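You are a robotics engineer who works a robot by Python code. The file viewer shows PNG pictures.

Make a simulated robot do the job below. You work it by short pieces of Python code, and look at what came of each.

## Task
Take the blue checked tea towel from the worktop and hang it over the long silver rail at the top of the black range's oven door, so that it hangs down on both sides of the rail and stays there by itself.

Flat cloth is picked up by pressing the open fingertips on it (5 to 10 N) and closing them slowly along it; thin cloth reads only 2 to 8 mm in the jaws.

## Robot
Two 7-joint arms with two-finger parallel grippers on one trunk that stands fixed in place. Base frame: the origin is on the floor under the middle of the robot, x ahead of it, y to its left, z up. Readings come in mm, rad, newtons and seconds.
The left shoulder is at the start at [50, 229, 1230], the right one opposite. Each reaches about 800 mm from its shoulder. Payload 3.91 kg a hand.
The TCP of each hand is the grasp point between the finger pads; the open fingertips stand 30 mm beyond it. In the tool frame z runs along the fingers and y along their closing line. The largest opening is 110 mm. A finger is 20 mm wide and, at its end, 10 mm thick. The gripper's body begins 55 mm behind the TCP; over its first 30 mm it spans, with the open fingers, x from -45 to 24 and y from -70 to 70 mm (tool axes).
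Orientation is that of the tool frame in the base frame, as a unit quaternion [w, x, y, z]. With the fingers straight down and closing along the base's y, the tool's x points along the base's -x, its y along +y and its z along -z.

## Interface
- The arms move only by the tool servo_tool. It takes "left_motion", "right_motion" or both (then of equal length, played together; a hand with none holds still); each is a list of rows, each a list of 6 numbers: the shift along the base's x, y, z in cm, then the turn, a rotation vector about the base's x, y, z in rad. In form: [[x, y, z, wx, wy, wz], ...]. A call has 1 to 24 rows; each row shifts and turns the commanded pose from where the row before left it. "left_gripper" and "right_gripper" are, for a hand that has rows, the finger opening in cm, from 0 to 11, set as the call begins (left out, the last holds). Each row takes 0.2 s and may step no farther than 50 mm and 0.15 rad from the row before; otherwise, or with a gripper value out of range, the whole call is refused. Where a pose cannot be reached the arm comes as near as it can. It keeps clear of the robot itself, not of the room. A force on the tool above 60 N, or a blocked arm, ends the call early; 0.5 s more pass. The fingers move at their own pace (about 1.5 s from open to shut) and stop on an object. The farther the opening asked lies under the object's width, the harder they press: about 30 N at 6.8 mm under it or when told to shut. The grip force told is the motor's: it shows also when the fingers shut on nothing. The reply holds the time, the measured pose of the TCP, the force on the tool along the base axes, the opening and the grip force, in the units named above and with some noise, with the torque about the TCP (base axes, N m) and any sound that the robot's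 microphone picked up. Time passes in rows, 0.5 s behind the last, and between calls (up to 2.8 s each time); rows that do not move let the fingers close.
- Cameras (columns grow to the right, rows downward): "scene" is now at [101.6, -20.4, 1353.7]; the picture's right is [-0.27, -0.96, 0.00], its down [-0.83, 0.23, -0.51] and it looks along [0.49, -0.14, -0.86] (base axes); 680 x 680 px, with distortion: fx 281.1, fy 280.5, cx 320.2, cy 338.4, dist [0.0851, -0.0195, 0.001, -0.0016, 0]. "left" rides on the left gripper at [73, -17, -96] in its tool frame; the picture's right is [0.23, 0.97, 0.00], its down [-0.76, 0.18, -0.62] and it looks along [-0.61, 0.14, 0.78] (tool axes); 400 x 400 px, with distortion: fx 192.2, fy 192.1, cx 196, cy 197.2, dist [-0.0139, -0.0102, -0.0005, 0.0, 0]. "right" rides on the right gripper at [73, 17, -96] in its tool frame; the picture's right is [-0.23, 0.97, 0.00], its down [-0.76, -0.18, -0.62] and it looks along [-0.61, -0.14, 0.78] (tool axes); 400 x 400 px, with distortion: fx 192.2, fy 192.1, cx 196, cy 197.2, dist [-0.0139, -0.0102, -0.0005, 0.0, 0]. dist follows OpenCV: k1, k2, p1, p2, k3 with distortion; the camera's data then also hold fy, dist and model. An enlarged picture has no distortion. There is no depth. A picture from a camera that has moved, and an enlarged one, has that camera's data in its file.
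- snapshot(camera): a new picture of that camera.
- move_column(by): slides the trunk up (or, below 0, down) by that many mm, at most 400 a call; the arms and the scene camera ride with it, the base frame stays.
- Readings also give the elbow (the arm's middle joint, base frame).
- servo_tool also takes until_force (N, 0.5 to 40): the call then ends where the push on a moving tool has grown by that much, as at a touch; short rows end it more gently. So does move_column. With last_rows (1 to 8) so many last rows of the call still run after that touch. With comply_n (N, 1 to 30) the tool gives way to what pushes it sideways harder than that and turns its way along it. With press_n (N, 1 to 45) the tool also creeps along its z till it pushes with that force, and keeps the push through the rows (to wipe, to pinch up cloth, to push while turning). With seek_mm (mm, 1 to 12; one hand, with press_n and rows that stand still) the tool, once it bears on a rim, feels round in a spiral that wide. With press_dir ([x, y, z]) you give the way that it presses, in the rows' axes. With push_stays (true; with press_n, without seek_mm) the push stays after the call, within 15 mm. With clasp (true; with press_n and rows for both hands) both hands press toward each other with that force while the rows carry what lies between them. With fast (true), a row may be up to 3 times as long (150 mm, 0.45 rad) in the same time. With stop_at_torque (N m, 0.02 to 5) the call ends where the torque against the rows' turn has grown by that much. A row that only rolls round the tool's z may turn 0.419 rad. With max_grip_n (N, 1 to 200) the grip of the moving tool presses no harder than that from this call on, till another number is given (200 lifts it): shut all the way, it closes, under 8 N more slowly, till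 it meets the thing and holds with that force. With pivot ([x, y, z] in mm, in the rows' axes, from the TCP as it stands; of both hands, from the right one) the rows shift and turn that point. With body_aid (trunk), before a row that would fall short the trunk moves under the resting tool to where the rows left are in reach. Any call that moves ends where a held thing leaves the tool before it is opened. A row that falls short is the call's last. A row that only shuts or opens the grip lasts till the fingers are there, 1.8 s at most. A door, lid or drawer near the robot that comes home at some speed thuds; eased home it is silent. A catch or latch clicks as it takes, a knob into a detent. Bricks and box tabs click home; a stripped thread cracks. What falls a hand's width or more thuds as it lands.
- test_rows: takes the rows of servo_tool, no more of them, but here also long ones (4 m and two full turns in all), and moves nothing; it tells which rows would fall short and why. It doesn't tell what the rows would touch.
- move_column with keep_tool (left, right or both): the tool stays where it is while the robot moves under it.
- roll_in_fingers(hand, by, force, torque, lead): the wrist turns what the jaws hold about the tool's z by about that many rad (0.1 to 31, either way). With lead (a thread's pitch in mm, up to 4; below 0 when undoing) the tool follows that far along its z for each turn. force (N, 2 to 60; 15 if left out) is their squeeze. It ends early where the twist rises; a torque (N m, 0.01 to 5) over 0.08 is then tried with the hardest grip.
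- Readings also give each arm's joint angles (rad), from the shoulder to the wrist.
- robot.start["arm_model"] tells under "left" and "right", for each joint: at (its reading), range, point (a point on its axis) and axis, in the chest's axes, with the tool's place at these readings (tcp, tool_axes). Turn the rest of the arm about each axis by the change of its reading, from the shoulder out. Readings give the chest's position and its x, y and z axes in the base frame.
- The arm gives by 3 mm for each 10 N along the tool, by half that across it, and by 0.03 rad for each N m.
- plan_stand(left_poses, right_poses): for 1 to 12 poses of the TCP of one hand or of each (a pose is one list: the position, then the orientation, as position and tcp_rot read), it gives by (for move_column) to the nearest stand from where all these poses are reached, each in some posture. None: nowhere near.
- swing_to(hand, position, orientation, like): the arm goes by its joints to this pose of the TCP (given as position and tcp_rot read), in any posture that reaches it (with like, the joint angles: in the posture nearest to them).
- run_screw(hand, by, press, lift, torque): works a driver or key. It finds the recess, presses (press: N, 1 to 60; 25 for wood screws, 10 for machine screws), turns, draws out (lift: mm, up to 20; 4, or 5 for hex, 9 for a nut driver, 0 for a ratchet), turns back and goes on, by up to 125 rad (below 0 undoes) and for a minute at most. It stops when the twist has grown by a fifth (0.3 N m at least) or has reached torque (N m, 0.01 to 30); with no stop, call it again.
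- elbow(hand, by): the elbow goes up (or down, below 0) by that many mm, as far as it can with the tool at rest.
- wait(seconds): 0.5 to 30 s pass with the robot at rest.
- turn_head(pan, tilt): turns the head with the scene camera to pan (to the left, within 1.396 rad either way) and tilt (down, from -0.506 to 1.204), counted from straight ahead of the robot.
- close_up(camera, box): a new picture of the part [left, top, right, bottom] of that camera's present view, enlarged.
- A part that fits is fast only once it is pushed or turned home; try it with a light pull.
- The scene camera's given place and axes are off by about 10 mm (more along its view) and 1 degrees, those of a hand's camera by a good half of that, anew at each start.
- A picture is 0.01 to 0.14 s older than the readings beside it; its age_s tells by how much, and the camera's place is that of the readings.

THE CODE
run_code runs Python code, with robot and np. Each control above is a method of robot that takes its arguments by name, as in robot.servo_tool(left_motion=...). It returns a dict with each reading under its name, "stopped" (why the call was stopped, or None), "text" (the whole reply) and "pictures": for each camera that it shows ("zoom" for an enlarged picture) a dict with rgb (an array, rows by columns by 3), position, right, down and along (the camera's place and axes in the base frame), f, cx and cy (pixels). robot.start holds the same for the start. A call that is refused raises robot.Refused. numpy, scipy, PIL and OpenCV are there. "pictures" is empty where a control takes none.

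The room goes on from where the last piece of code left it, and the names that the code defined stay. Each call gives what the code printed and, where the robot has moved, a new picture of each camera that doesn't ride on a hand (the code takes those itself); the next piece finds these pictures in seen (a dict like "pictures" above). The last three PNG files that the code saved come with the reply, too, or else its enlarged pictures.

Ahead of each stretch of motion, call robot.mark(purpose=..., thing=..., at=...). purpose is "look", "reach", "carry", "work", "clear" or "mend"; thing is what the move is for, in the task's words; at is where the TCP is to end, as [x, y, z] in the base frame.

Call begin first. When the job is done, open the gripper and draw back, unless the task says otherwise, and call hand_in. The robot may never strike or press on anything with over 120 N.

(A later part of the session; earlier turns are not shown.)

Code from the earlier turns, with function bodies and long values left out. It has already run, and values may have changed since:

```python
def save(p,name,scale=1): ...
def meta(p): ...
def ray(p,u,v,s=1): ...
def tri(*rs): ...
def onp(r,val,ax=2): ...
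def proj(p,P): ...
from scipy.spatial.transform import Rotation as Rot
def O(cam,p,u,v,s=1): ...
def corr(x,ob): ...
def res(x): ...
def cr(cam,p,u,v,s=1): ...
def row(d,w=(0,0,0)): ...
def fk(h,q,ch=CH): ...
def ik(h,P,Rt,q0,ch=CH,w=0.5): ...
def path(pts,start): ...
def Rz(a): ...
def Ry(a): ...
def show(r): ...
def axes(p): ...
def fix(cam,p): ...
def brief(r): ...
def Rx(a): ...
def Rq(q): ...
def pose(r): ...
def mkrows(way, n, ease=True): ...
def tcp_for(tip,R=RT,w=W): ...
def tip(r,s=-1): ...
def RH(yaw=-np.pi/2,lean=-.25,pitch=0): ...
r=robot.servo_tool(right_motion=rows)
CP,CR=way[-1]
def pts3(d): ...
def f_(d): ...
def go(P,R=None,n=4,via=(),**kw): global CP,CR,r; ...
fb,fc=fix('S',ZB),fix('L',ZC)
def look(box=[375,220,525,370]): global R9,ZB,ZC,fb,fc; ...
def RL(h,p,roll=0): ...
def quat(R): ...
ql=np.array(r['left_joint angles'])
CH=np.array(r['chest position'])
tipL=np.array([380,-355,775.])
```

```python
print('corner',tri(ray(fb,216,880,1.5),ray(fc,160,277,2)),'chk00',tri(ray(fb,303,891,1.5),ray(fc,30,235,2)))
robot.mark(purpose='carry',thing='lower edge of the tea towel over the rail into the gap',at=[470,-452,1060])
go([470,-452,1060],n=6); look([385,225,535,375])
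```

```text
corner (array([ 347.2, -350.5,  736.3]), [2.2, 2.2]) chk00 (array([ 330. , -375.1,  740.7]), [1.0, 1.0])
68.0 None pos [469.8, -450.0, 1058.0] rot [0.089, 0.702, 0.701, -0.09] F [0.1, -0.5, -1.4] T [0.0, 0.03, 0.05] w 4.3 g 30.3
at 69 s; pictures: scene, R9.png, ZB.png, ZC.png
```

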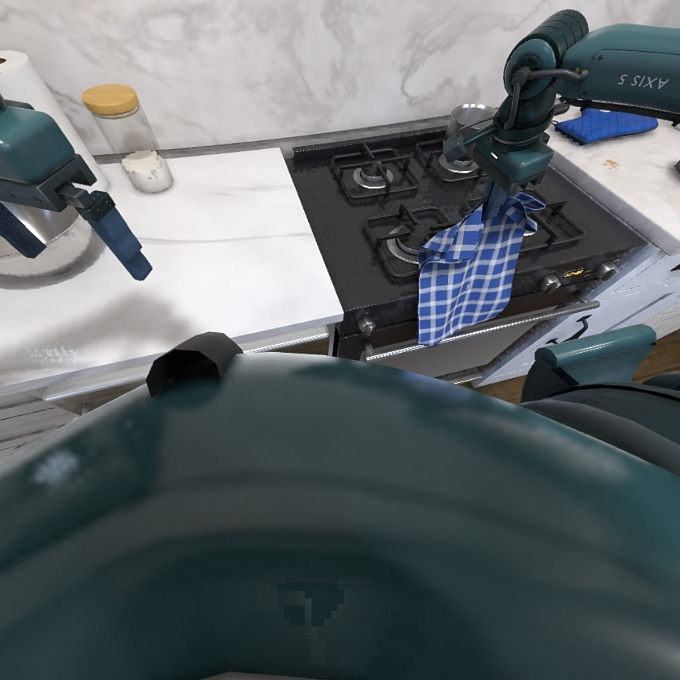

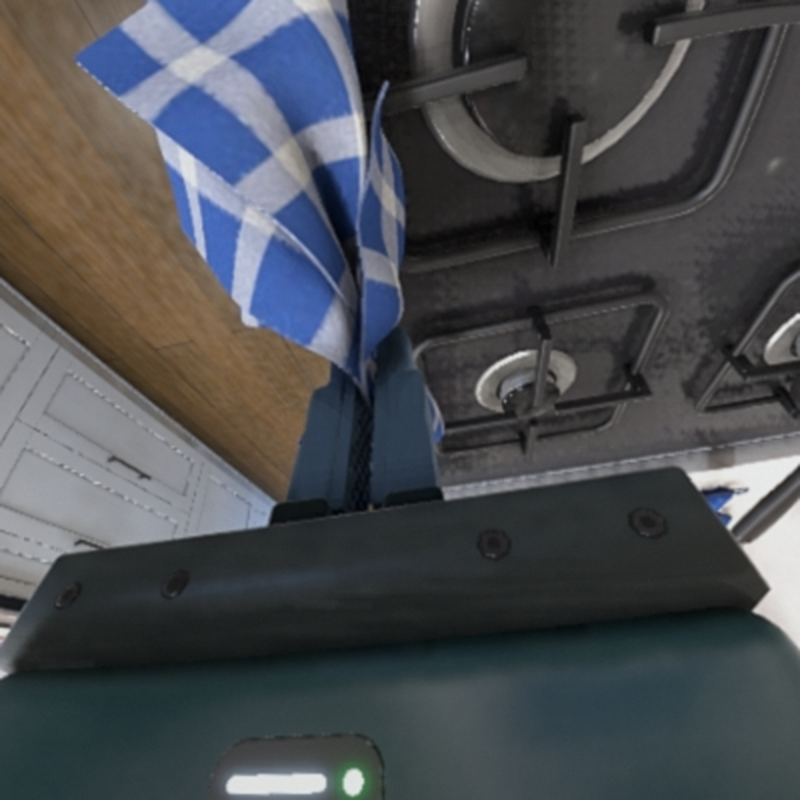

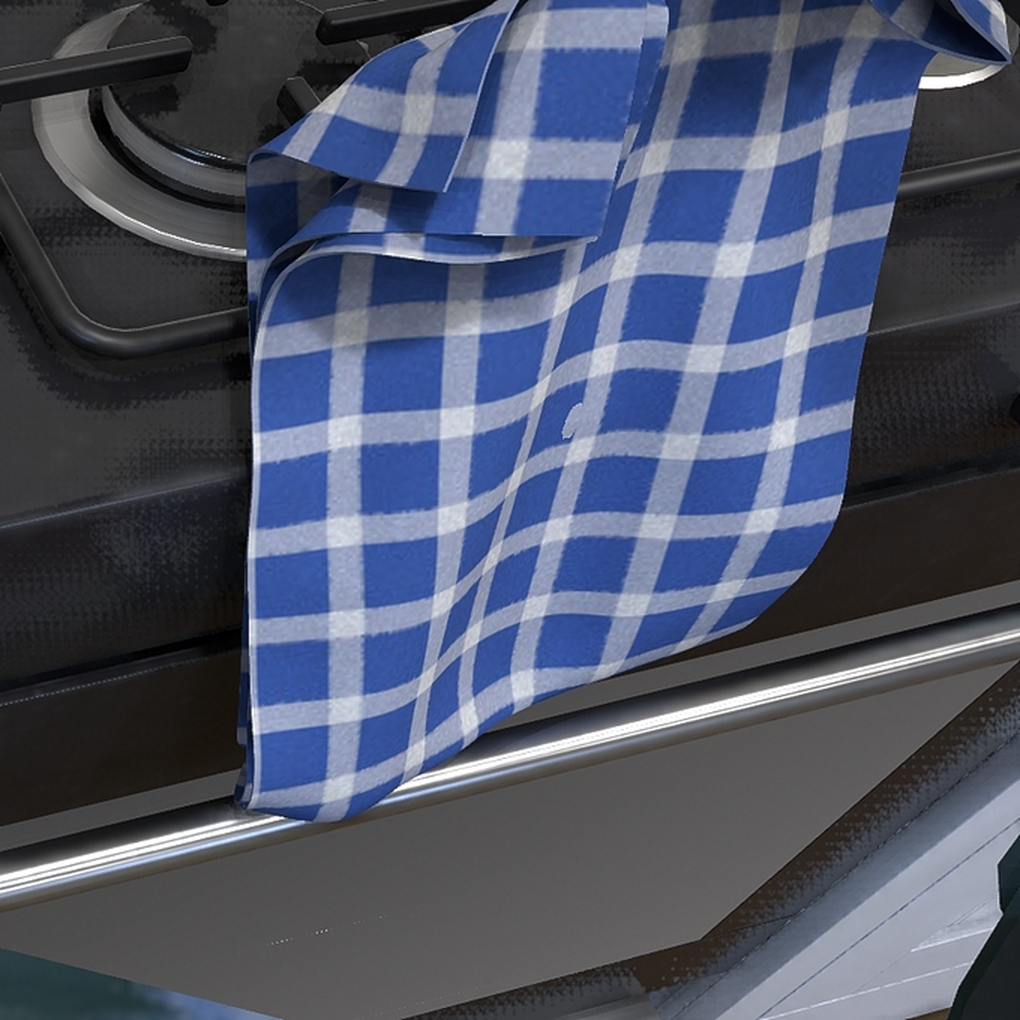

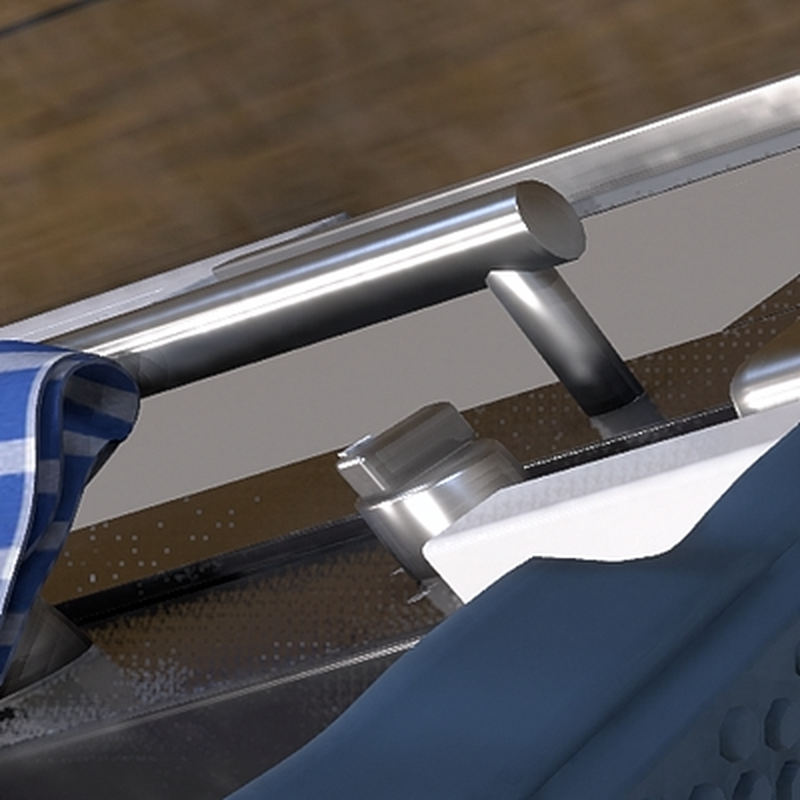

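```python
ZB2=robot.close_up(camera='scene',box=[405,300,465,360])['pictures']['zoom']; save(ZB2,'ZB2.png',1.5)
ZC2=robot.close_up(camera='left',box=[0,120,45,165])['pictures']['zoom']; save(ZC2,'ZC2.png',2)
print('outer corner',tri(ray(fb,252,800,1.5),ray(fc,47,372,2)),'loop bottom',tri(ray(fb,237,797,1.5),ray(fc,138,398,2)))
print('edge stripe1',tri(ray(fb,254,720,1.5),ray(fc,30,458,2)))
for z in (770,780,790): print(z,[onp(ray(fb,u,v,1.5),z).tolist() for u,v in [(325,822),(410,777),(470,742),(520,707),(610,678),(690,648),(745,625),(810,568)]])
```

```text
outer corner (array([ 355.7, -353.3,  783.3]), [3.3, 3.3]) loop bottom (array([ 370.6, -363.8,  756.8]), [4.0, 4.0])
edge stripe1 (array([ 372.3, -353. ,  807.7]), [1.5, 1.5])
770 [[343.2, -379.7, 770.0], [352.2, -418.4, 770.0], [359.9, -447.2, 770.0], [368.8, -473.0, 770.0], [371.6, -512.6, 770.0], [375.9, -549.6, 770.0], [379.8, -576.1, 770.0], [397.1, -616.4, 770.0]]
780 [[339.0, -373.8, 780.0], [347.9, -411.9, 780.0], [355.5, -440.1, 780.0], [364.3, -465.5, 780.0], [367.0, -504.5, 780.0], [371.2, -540.8, 780.0], [375.0, -566.9, 780.0], [392.0, -606.5, 780.0]]
790 [[334.9, -367.8, 790.0], [343.6, -405.3, 790.0], [351.1, -433.1, 790.0], [359.7, -458.0, 790.0], [362.4, -496.3, 790.0], [366.5, -532.1, 790.0], [370.3, -557.7, 790.0], [387.0, -596.7, 790.0]]
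at 69 s; pictures: ZB2.png, ZC2.png
```

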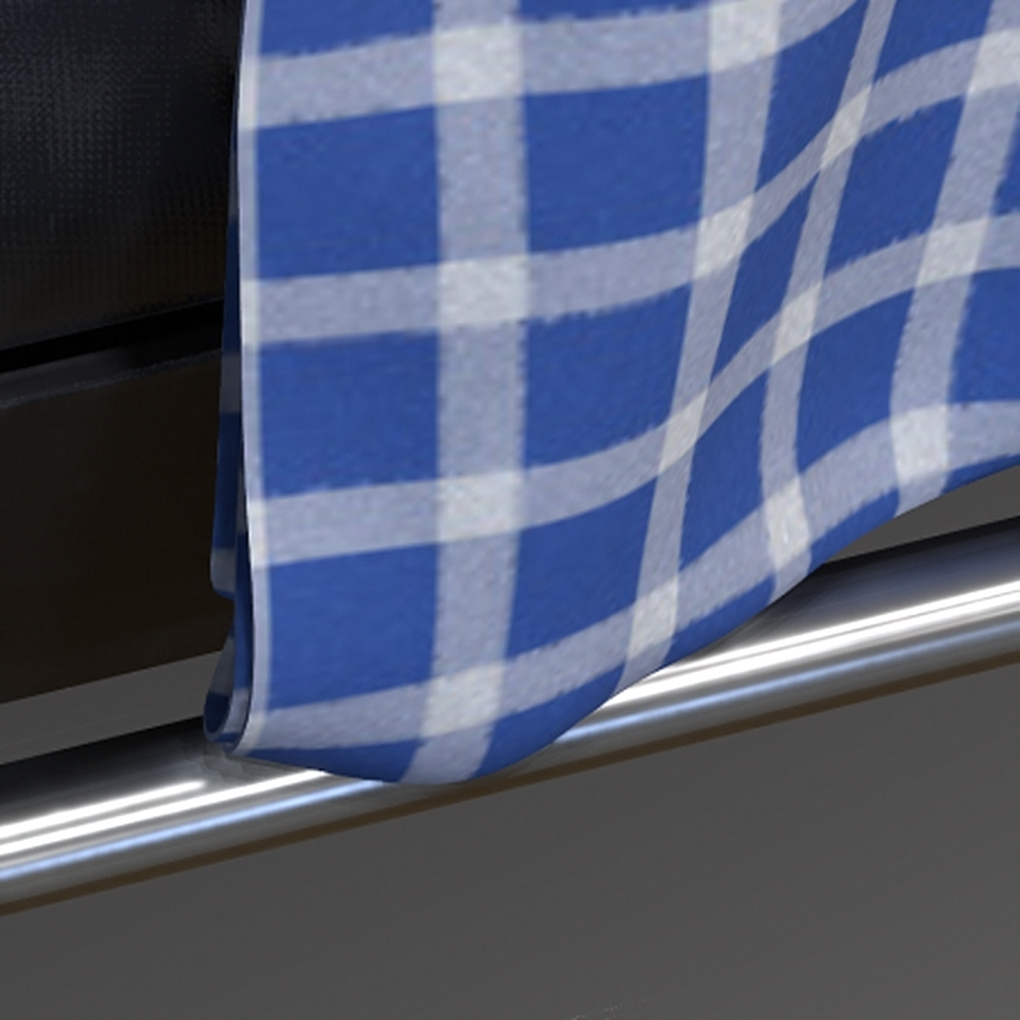

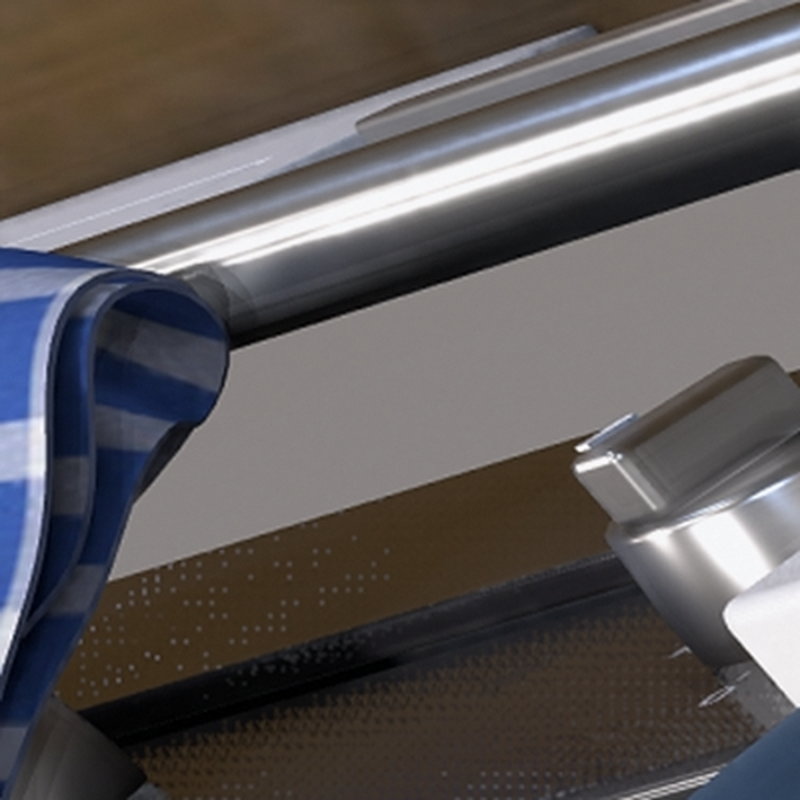

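```python
go([472,-456,1078],n=3); look([385,225,535,375])
ZC2=robot.close_up(camera='left',box=[0,120,45,165])['pictures']['zoom']; save(ZC2,'ZC.png',2); fc=fix('L',ZC2)
```

```text
69.7 None pos [472.6, -454.5, 1075.2] rot [0.089, 0.702, 0.701, -0.09] F [-1.0, 0.6, -0.5] T [0.0, -0.04, 0.06] w 4.3 g 29.0
at 70 s; pictures: scene, R9.png, ZB.png, ZC.png
```

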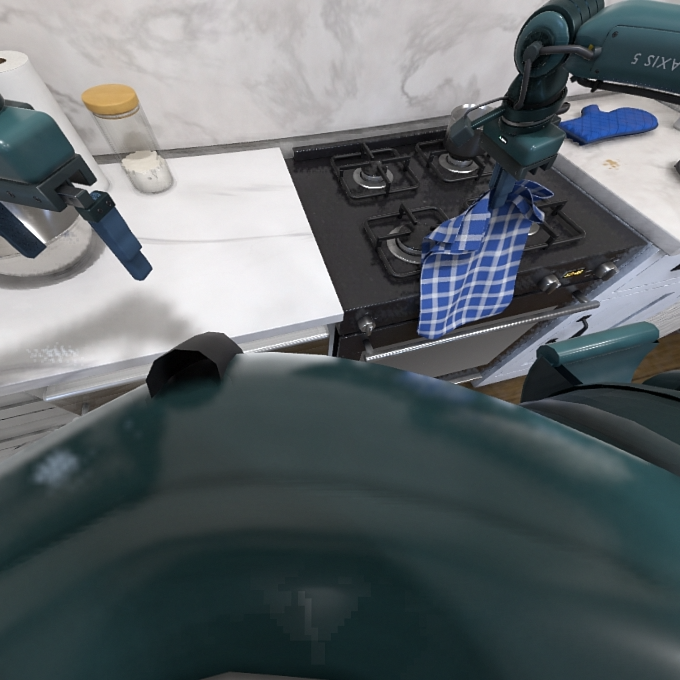

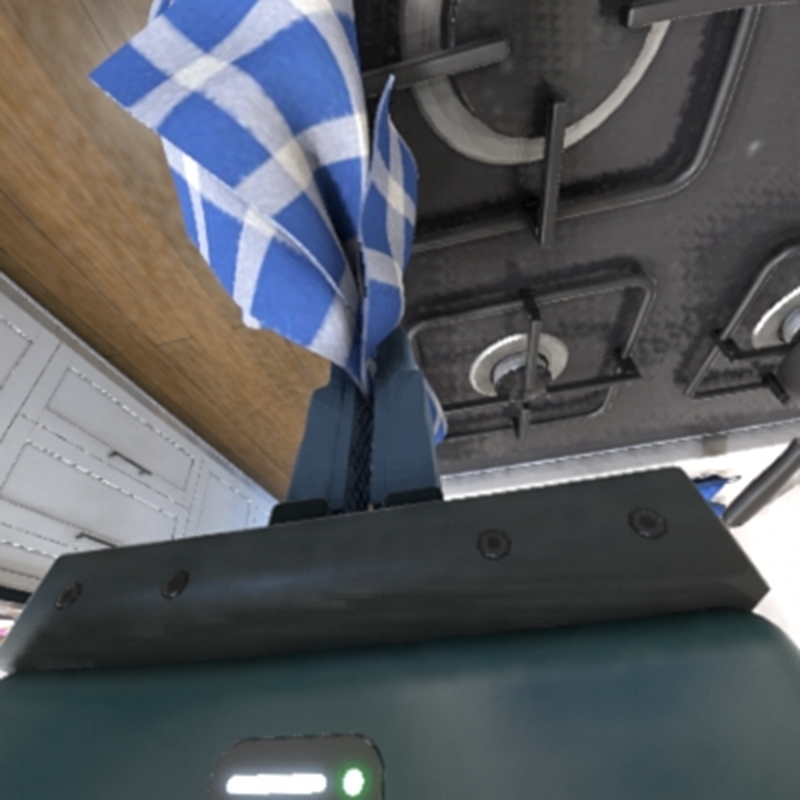

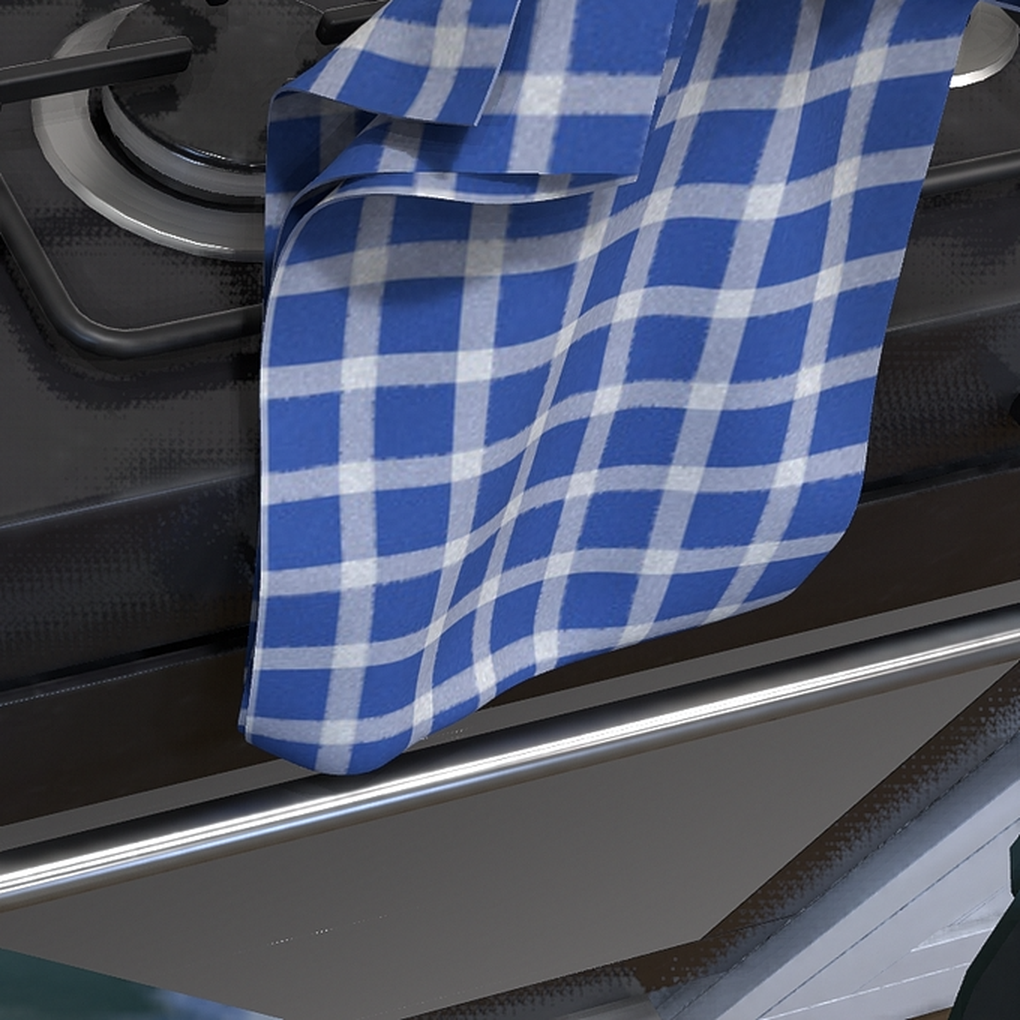

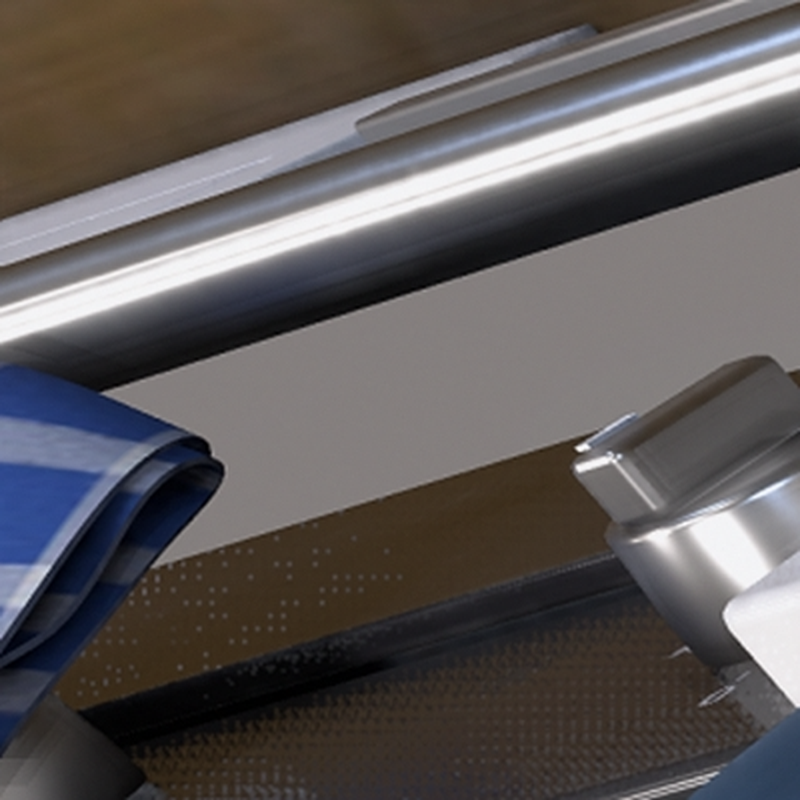

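```python
print('corner',tri(ray(fb,247,742,1.5),ray(fc,203,441,2)),'bulge',tri(ray(fb,333,774,1.5),ray(fc,5,364,2)))
for z in (775,785,795): print(z,[onp(ray(fb,u,v,1.5),z).tolist() for u,v in [(345,775),(420,738),(485,705),(545,672),(630,646),(715,620),(785,597),(835,545)]])
```

```text
corner (array([ 382.4, -368. ,  770.9]), [1.7, 1.7]) bulge (array([ 364.4, -396.4,  764. ]), [1.2, 1.2])
775 [[356.8, -392.7, 775.0], [363.9, -426.7, 775.0], [370.6, -457.0, 775.0], [377.9, -486.2, 775.0], [380.1, -523.6, 775.0], [382.3, -561.7, 775.0], [384.8, -594.0, 775.0], [401.7, -627.6, 775.0]]
785 [[352.4, -386.5, 785.0], [359.4, -419.9, 785.0], [366.0, -449.7, 785.0], [373.2, -478.5, 785.0], [375.3, -515.2, 785.0], [377.5, -552.6, 785.0], [380.0, -584.4, 785.0], [396.5, -617.4, 785.0]]
795 [[348.0, -380.3, 795.0], [354.9, -413.1, 795.0], [361.3, -442.5, 795.0], [368.4, -470.7, 795.0], [370.5, -506.8, 795.0], [372.6, -543.6, 795.0], [375.1, -574.8, 795.0], [391.4, -607.3, 795.0]]
at 70 s; pictures: none, as the robot has not moved
```

```python
robot.mark(purpose='carry',thing='feed the tea towel down behind the rail',at=[432,-460,1052])
go([432,-460,1052],n=7,via=[([445,-459,1082],CR)]); look([385,225,535,375])
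ZC2=robot.close_up(camera='left',box=[0,120,45,165])['pictures']['zoom']; save(ZC2,'ZC.png',2); fc=fix('L',ZC2)
```

```text
71.9 None pos [430.9, -459.3, 1049.4] rot [0.089, 0.702, 0.701, -0.09] F [-0.2, 0.1, -1.3] T [0.02, 0.02, 0.04] w 4.3 g 29.9
at 73 s; pictures: scene, R9.png, ZB.png, ZC.png
```

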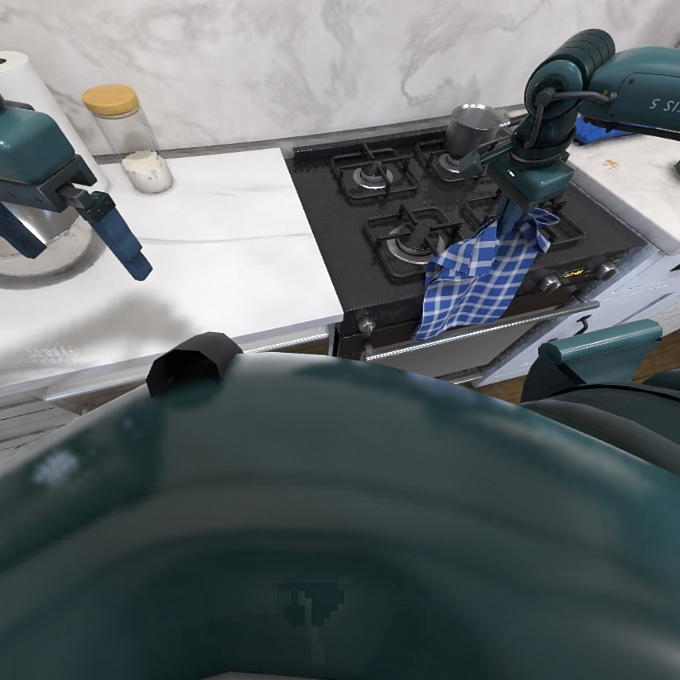

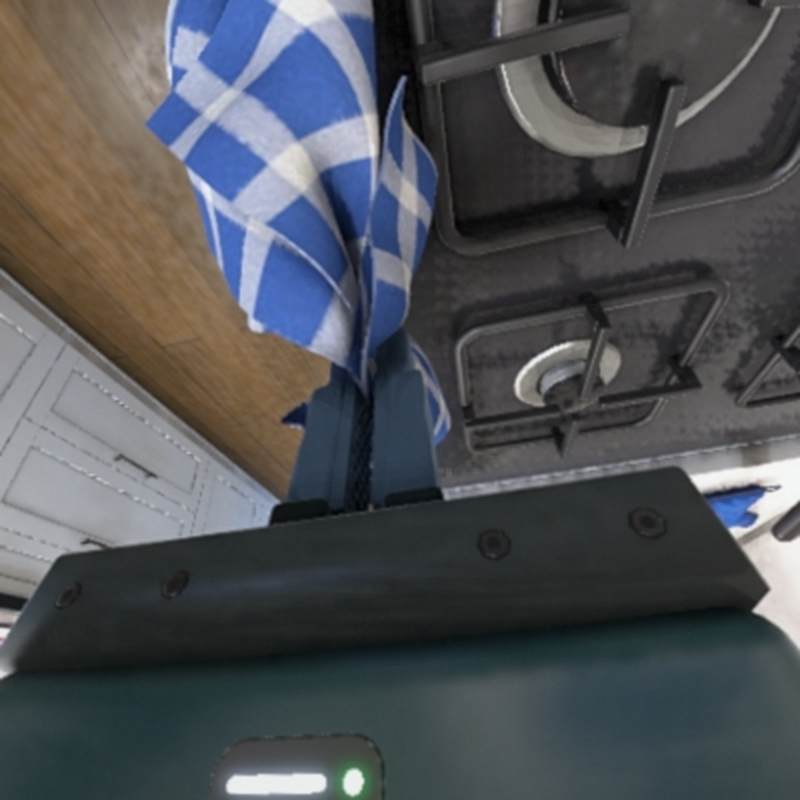

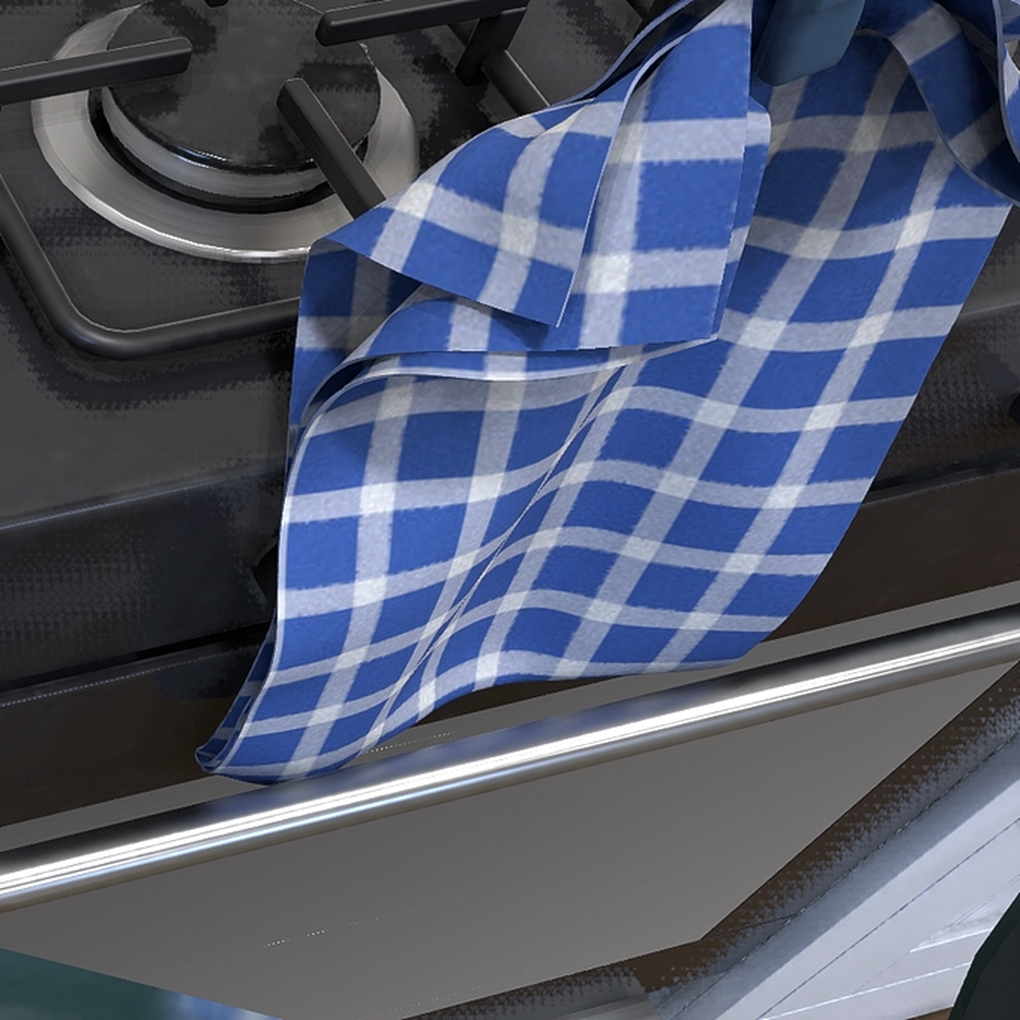

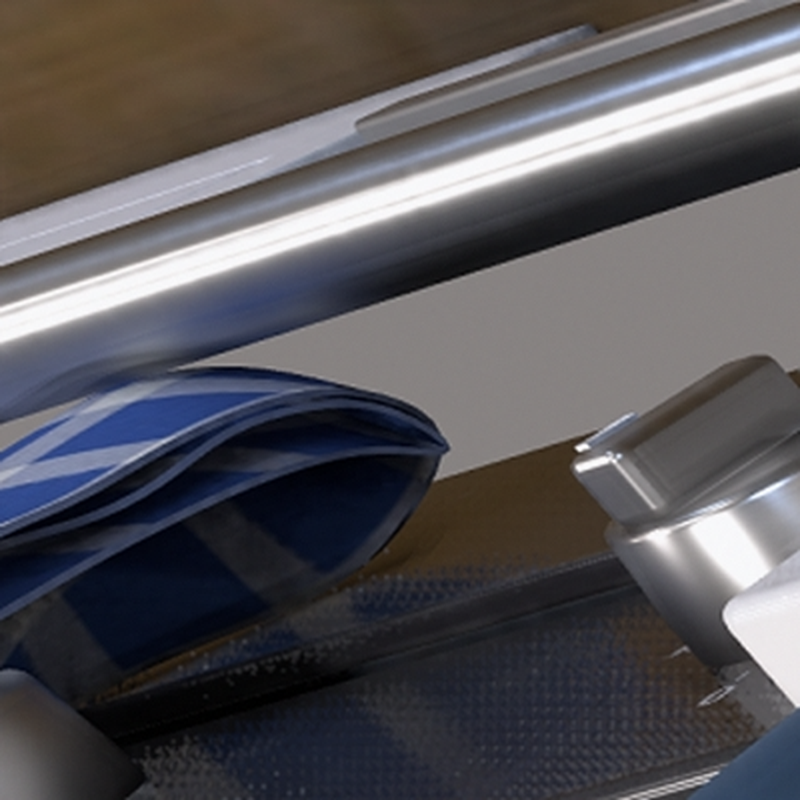

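```python
print('corner',tri(ray(fb,198,757,1.5),ray(fc,445,447,2)))
go([412,-462,1014],n=5); look([385,225,535,375])
ZC2=robot.close_up(camera='left',box=[0,115,60,175])['pictures']['zoom']; save(ZC2,'ZC.png',2); fc=fix('L',ZC2)
```

```text
corner (array([ 399.6, -368.4,  733.9]), [2.2, 2.2])
74.3 None pos [412.4, -461.2, 1010.1] rot [0.09, 0.702, 0.7, -0.091] F [0.1, 0.2, -0.9] T [0.02, 0.01, 0.07] w 4.3 g 30.1
at 76 s; pictures: scene, R9.png, ZB.png, ZC.png
```

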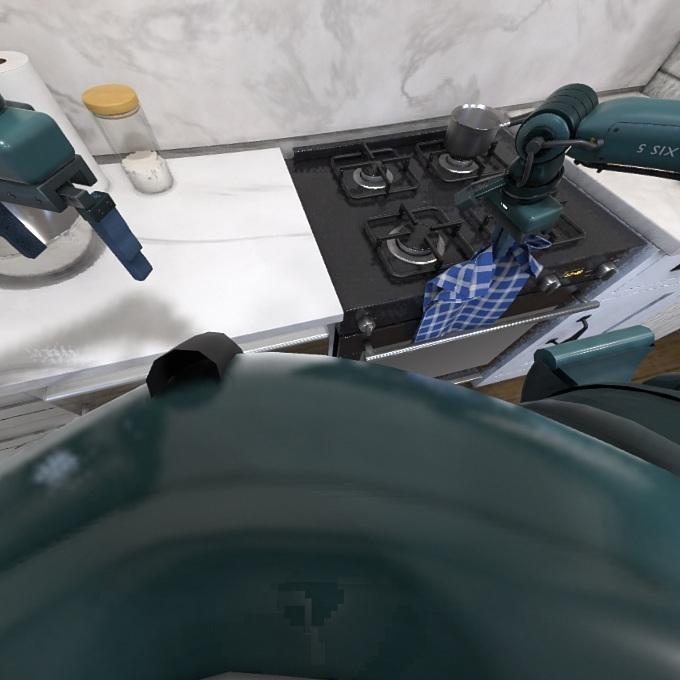

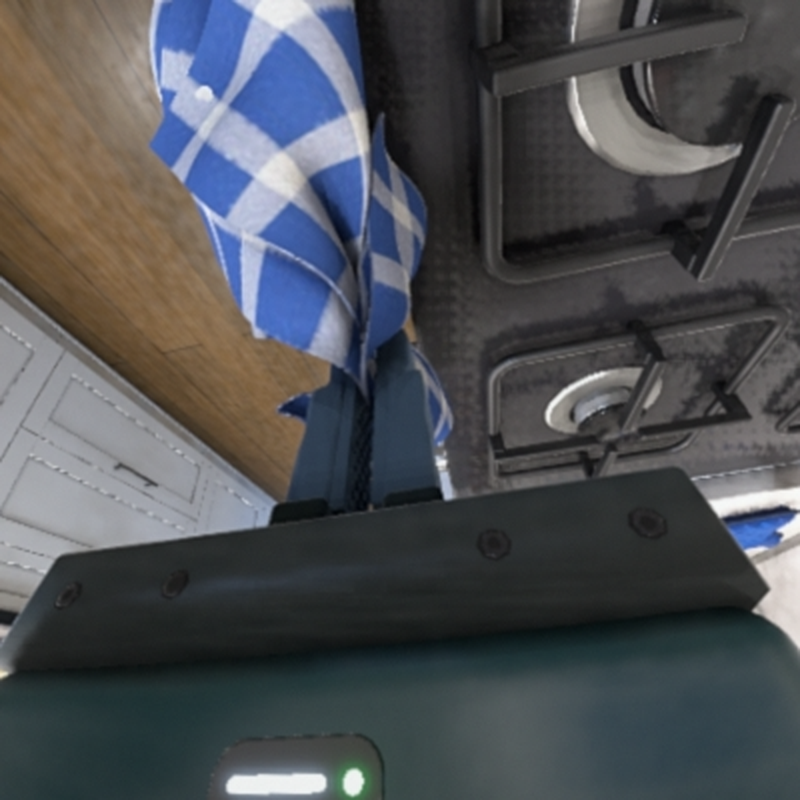

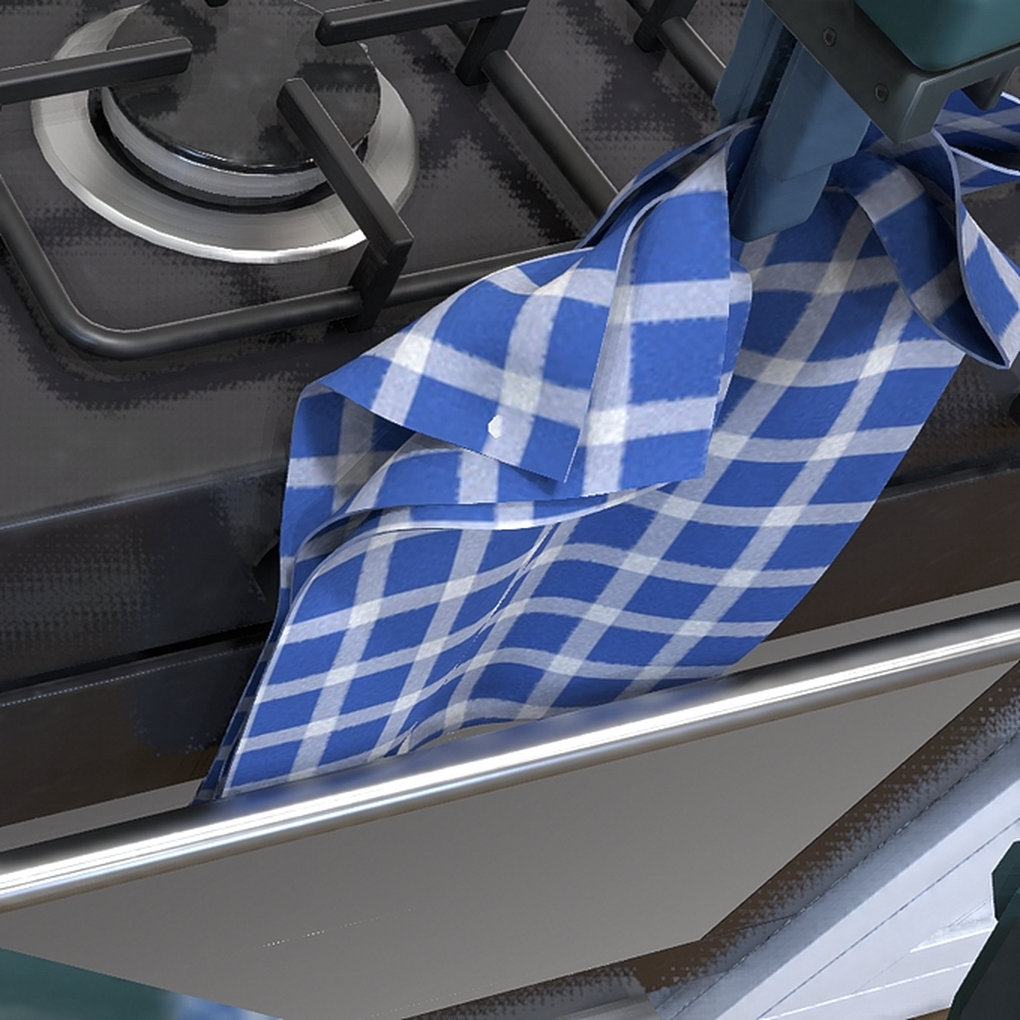

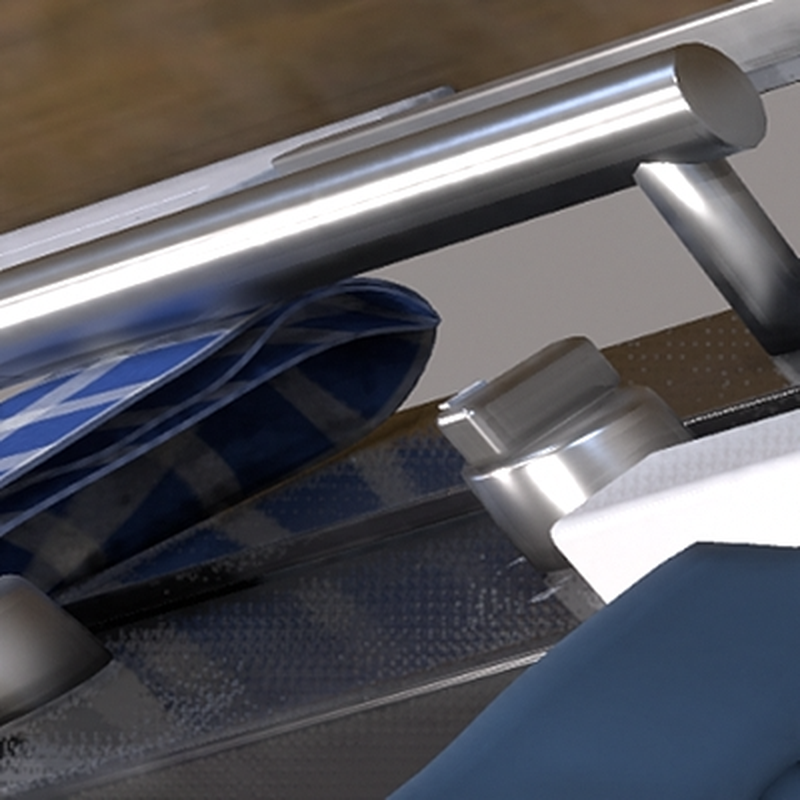

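```python
def tcpT(x,z,R,y=-472): return np.array([x,y,z],float)-30*R[:,2]
arc=[(385,935,0),(345,893,-.1),(292,870,-.25),(248,822,-.4),(232,762,-.5),(255,708,-.5),(290,683,-.5)]
WP=[(tcpT(x,z,RH(pitch=p)),RH(pitch=p)) for x,z,p in arc]
print(robot.test_rows(right_motion=mkrows([(CP,CR)]+WP,20)+[row([-50,0,60]),row([0,0,100])])['text'])
robot.mark(purpose='carry',thing='feed the tea towel down behind the rail',at=np.round(WP[2][0]).tolist())
go(*WP[2],n=10,via=WP[:2]); look([385,250,535,400])
ZC2=robot.close_up(camera='left',box=[0,90,90,180])['pictures']['zoom']; save(ZC2,'ZC.png',2); fc=fix('L',ZC2)
print(r['right_joint angles'],r['right_elbow'])
```

```text
every row is in reach
78.0 None pos [284.8, -463.4, 894.5] rot [0.176, 0.707, 0.685, -0.001] F [0.8, -0.3, -0.8] T [-0.01, 0.07, 0.04] w 4.3 g 29.9
[1.574, 1.758, -2.211, 2.206, -2.391, 1.031, -0.78] [10.3, -536.2, 1223.0]
at 79 s; pictures: scene, R9.png, ZB.png, ZC.png
```

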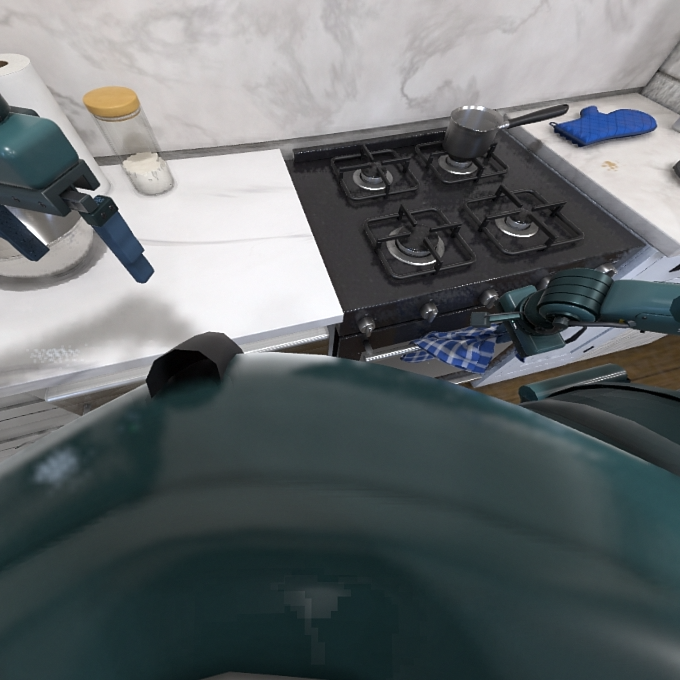

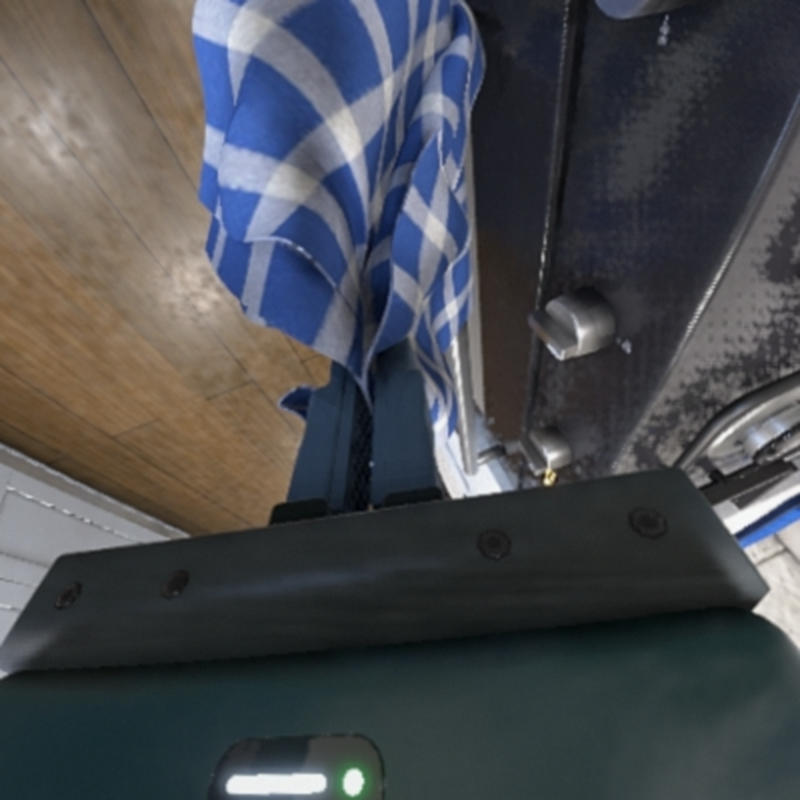

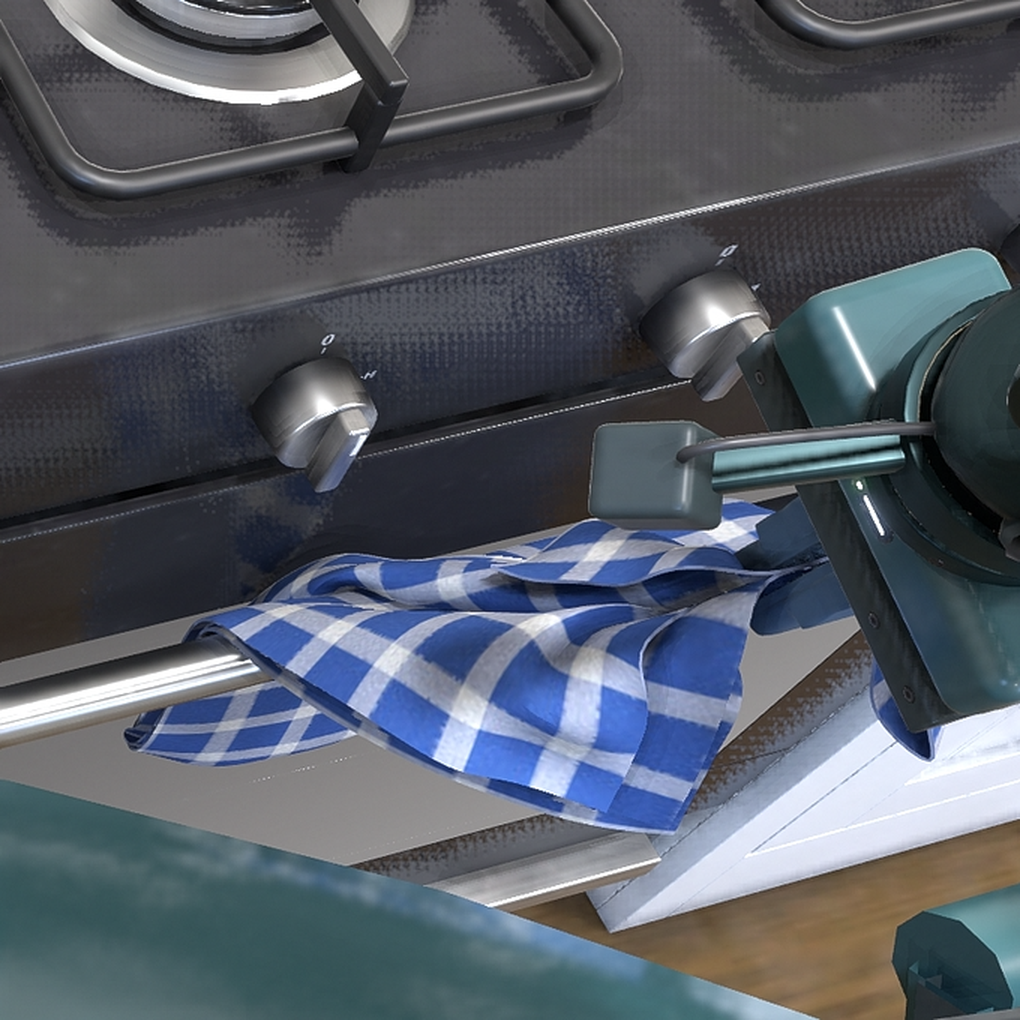

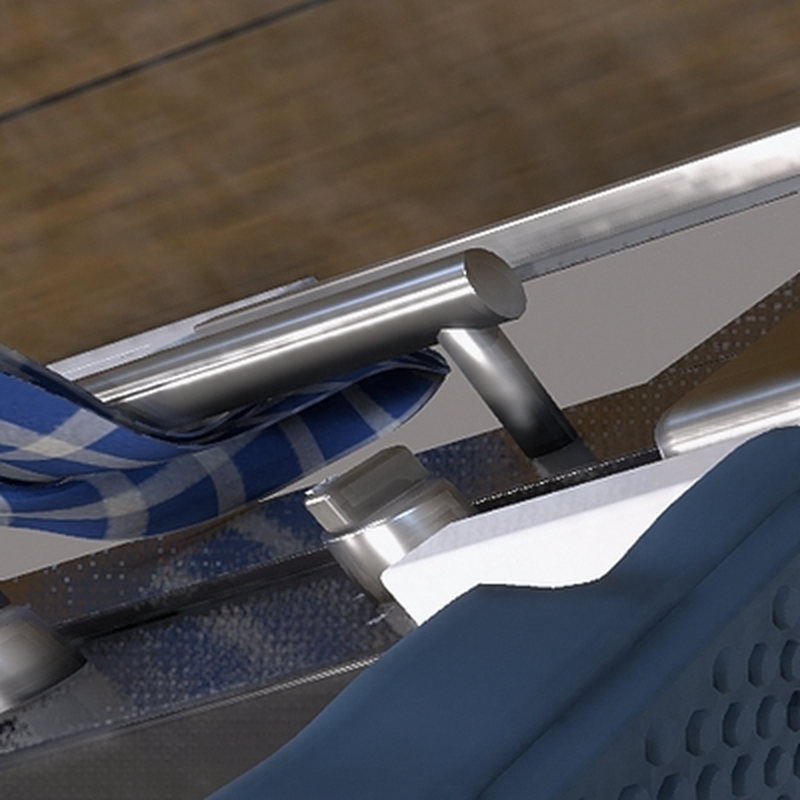

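```python
print('back corner',tri(ray(fb,126,735,1.5),ray(fc,447,368,2)))
print('back bottom mid',[onp(ray(fb,215,766,1.5),x,0).tolist() for x in (380,395)])
print('front corner',[onp(ray(fb,675,833,1.5),x,0).tolist() for x in (260,280)])
```

```text
back corner (array([ 399.3, -374.7,  606.6]), [1.7, 1.7])
back bottom mid [[380.0, -415.0, 587.8], [395.0, -435.6, 546.6]]
front corner [[260.0, -499.9, 725.4], [280.0, -557.2, 647.4]]
at 79 s; pictures: none, as the robot has not moved
```

```python
robot.mark(purpose='carry',thing='front half of the tea towel down in front of the rail',at=np.round(WP[-1][0]).tolist())
go(*WP[-1],n=10,via=WP[3:-1]); look([380,270,530,420])
ZC2=robot.close_up(camera='left',box=[0,80,100,180])['pictures']['zoom']; save(ZC2,'ZC.png',2); fc=fix('L',ZC2)
print(r['right_joint angles'],r['right_elbow'])
```

```text
80.1 None pos [233.5, -463.0, 845.5] rot [0.228, 0.705, 0.669, 0.054] F [0.5, -0.1, -0.5] T [-0.03, 0.04, 0.01] w 4.3 g 30.6
[1.649, 1.911, -2.553, 2.218, -2.866, 0.798, -0.546] [-39.1, -524.4, 1208.5]
at 81 s; pictures: scene, R9.png, ZB.png, ZC.png
```

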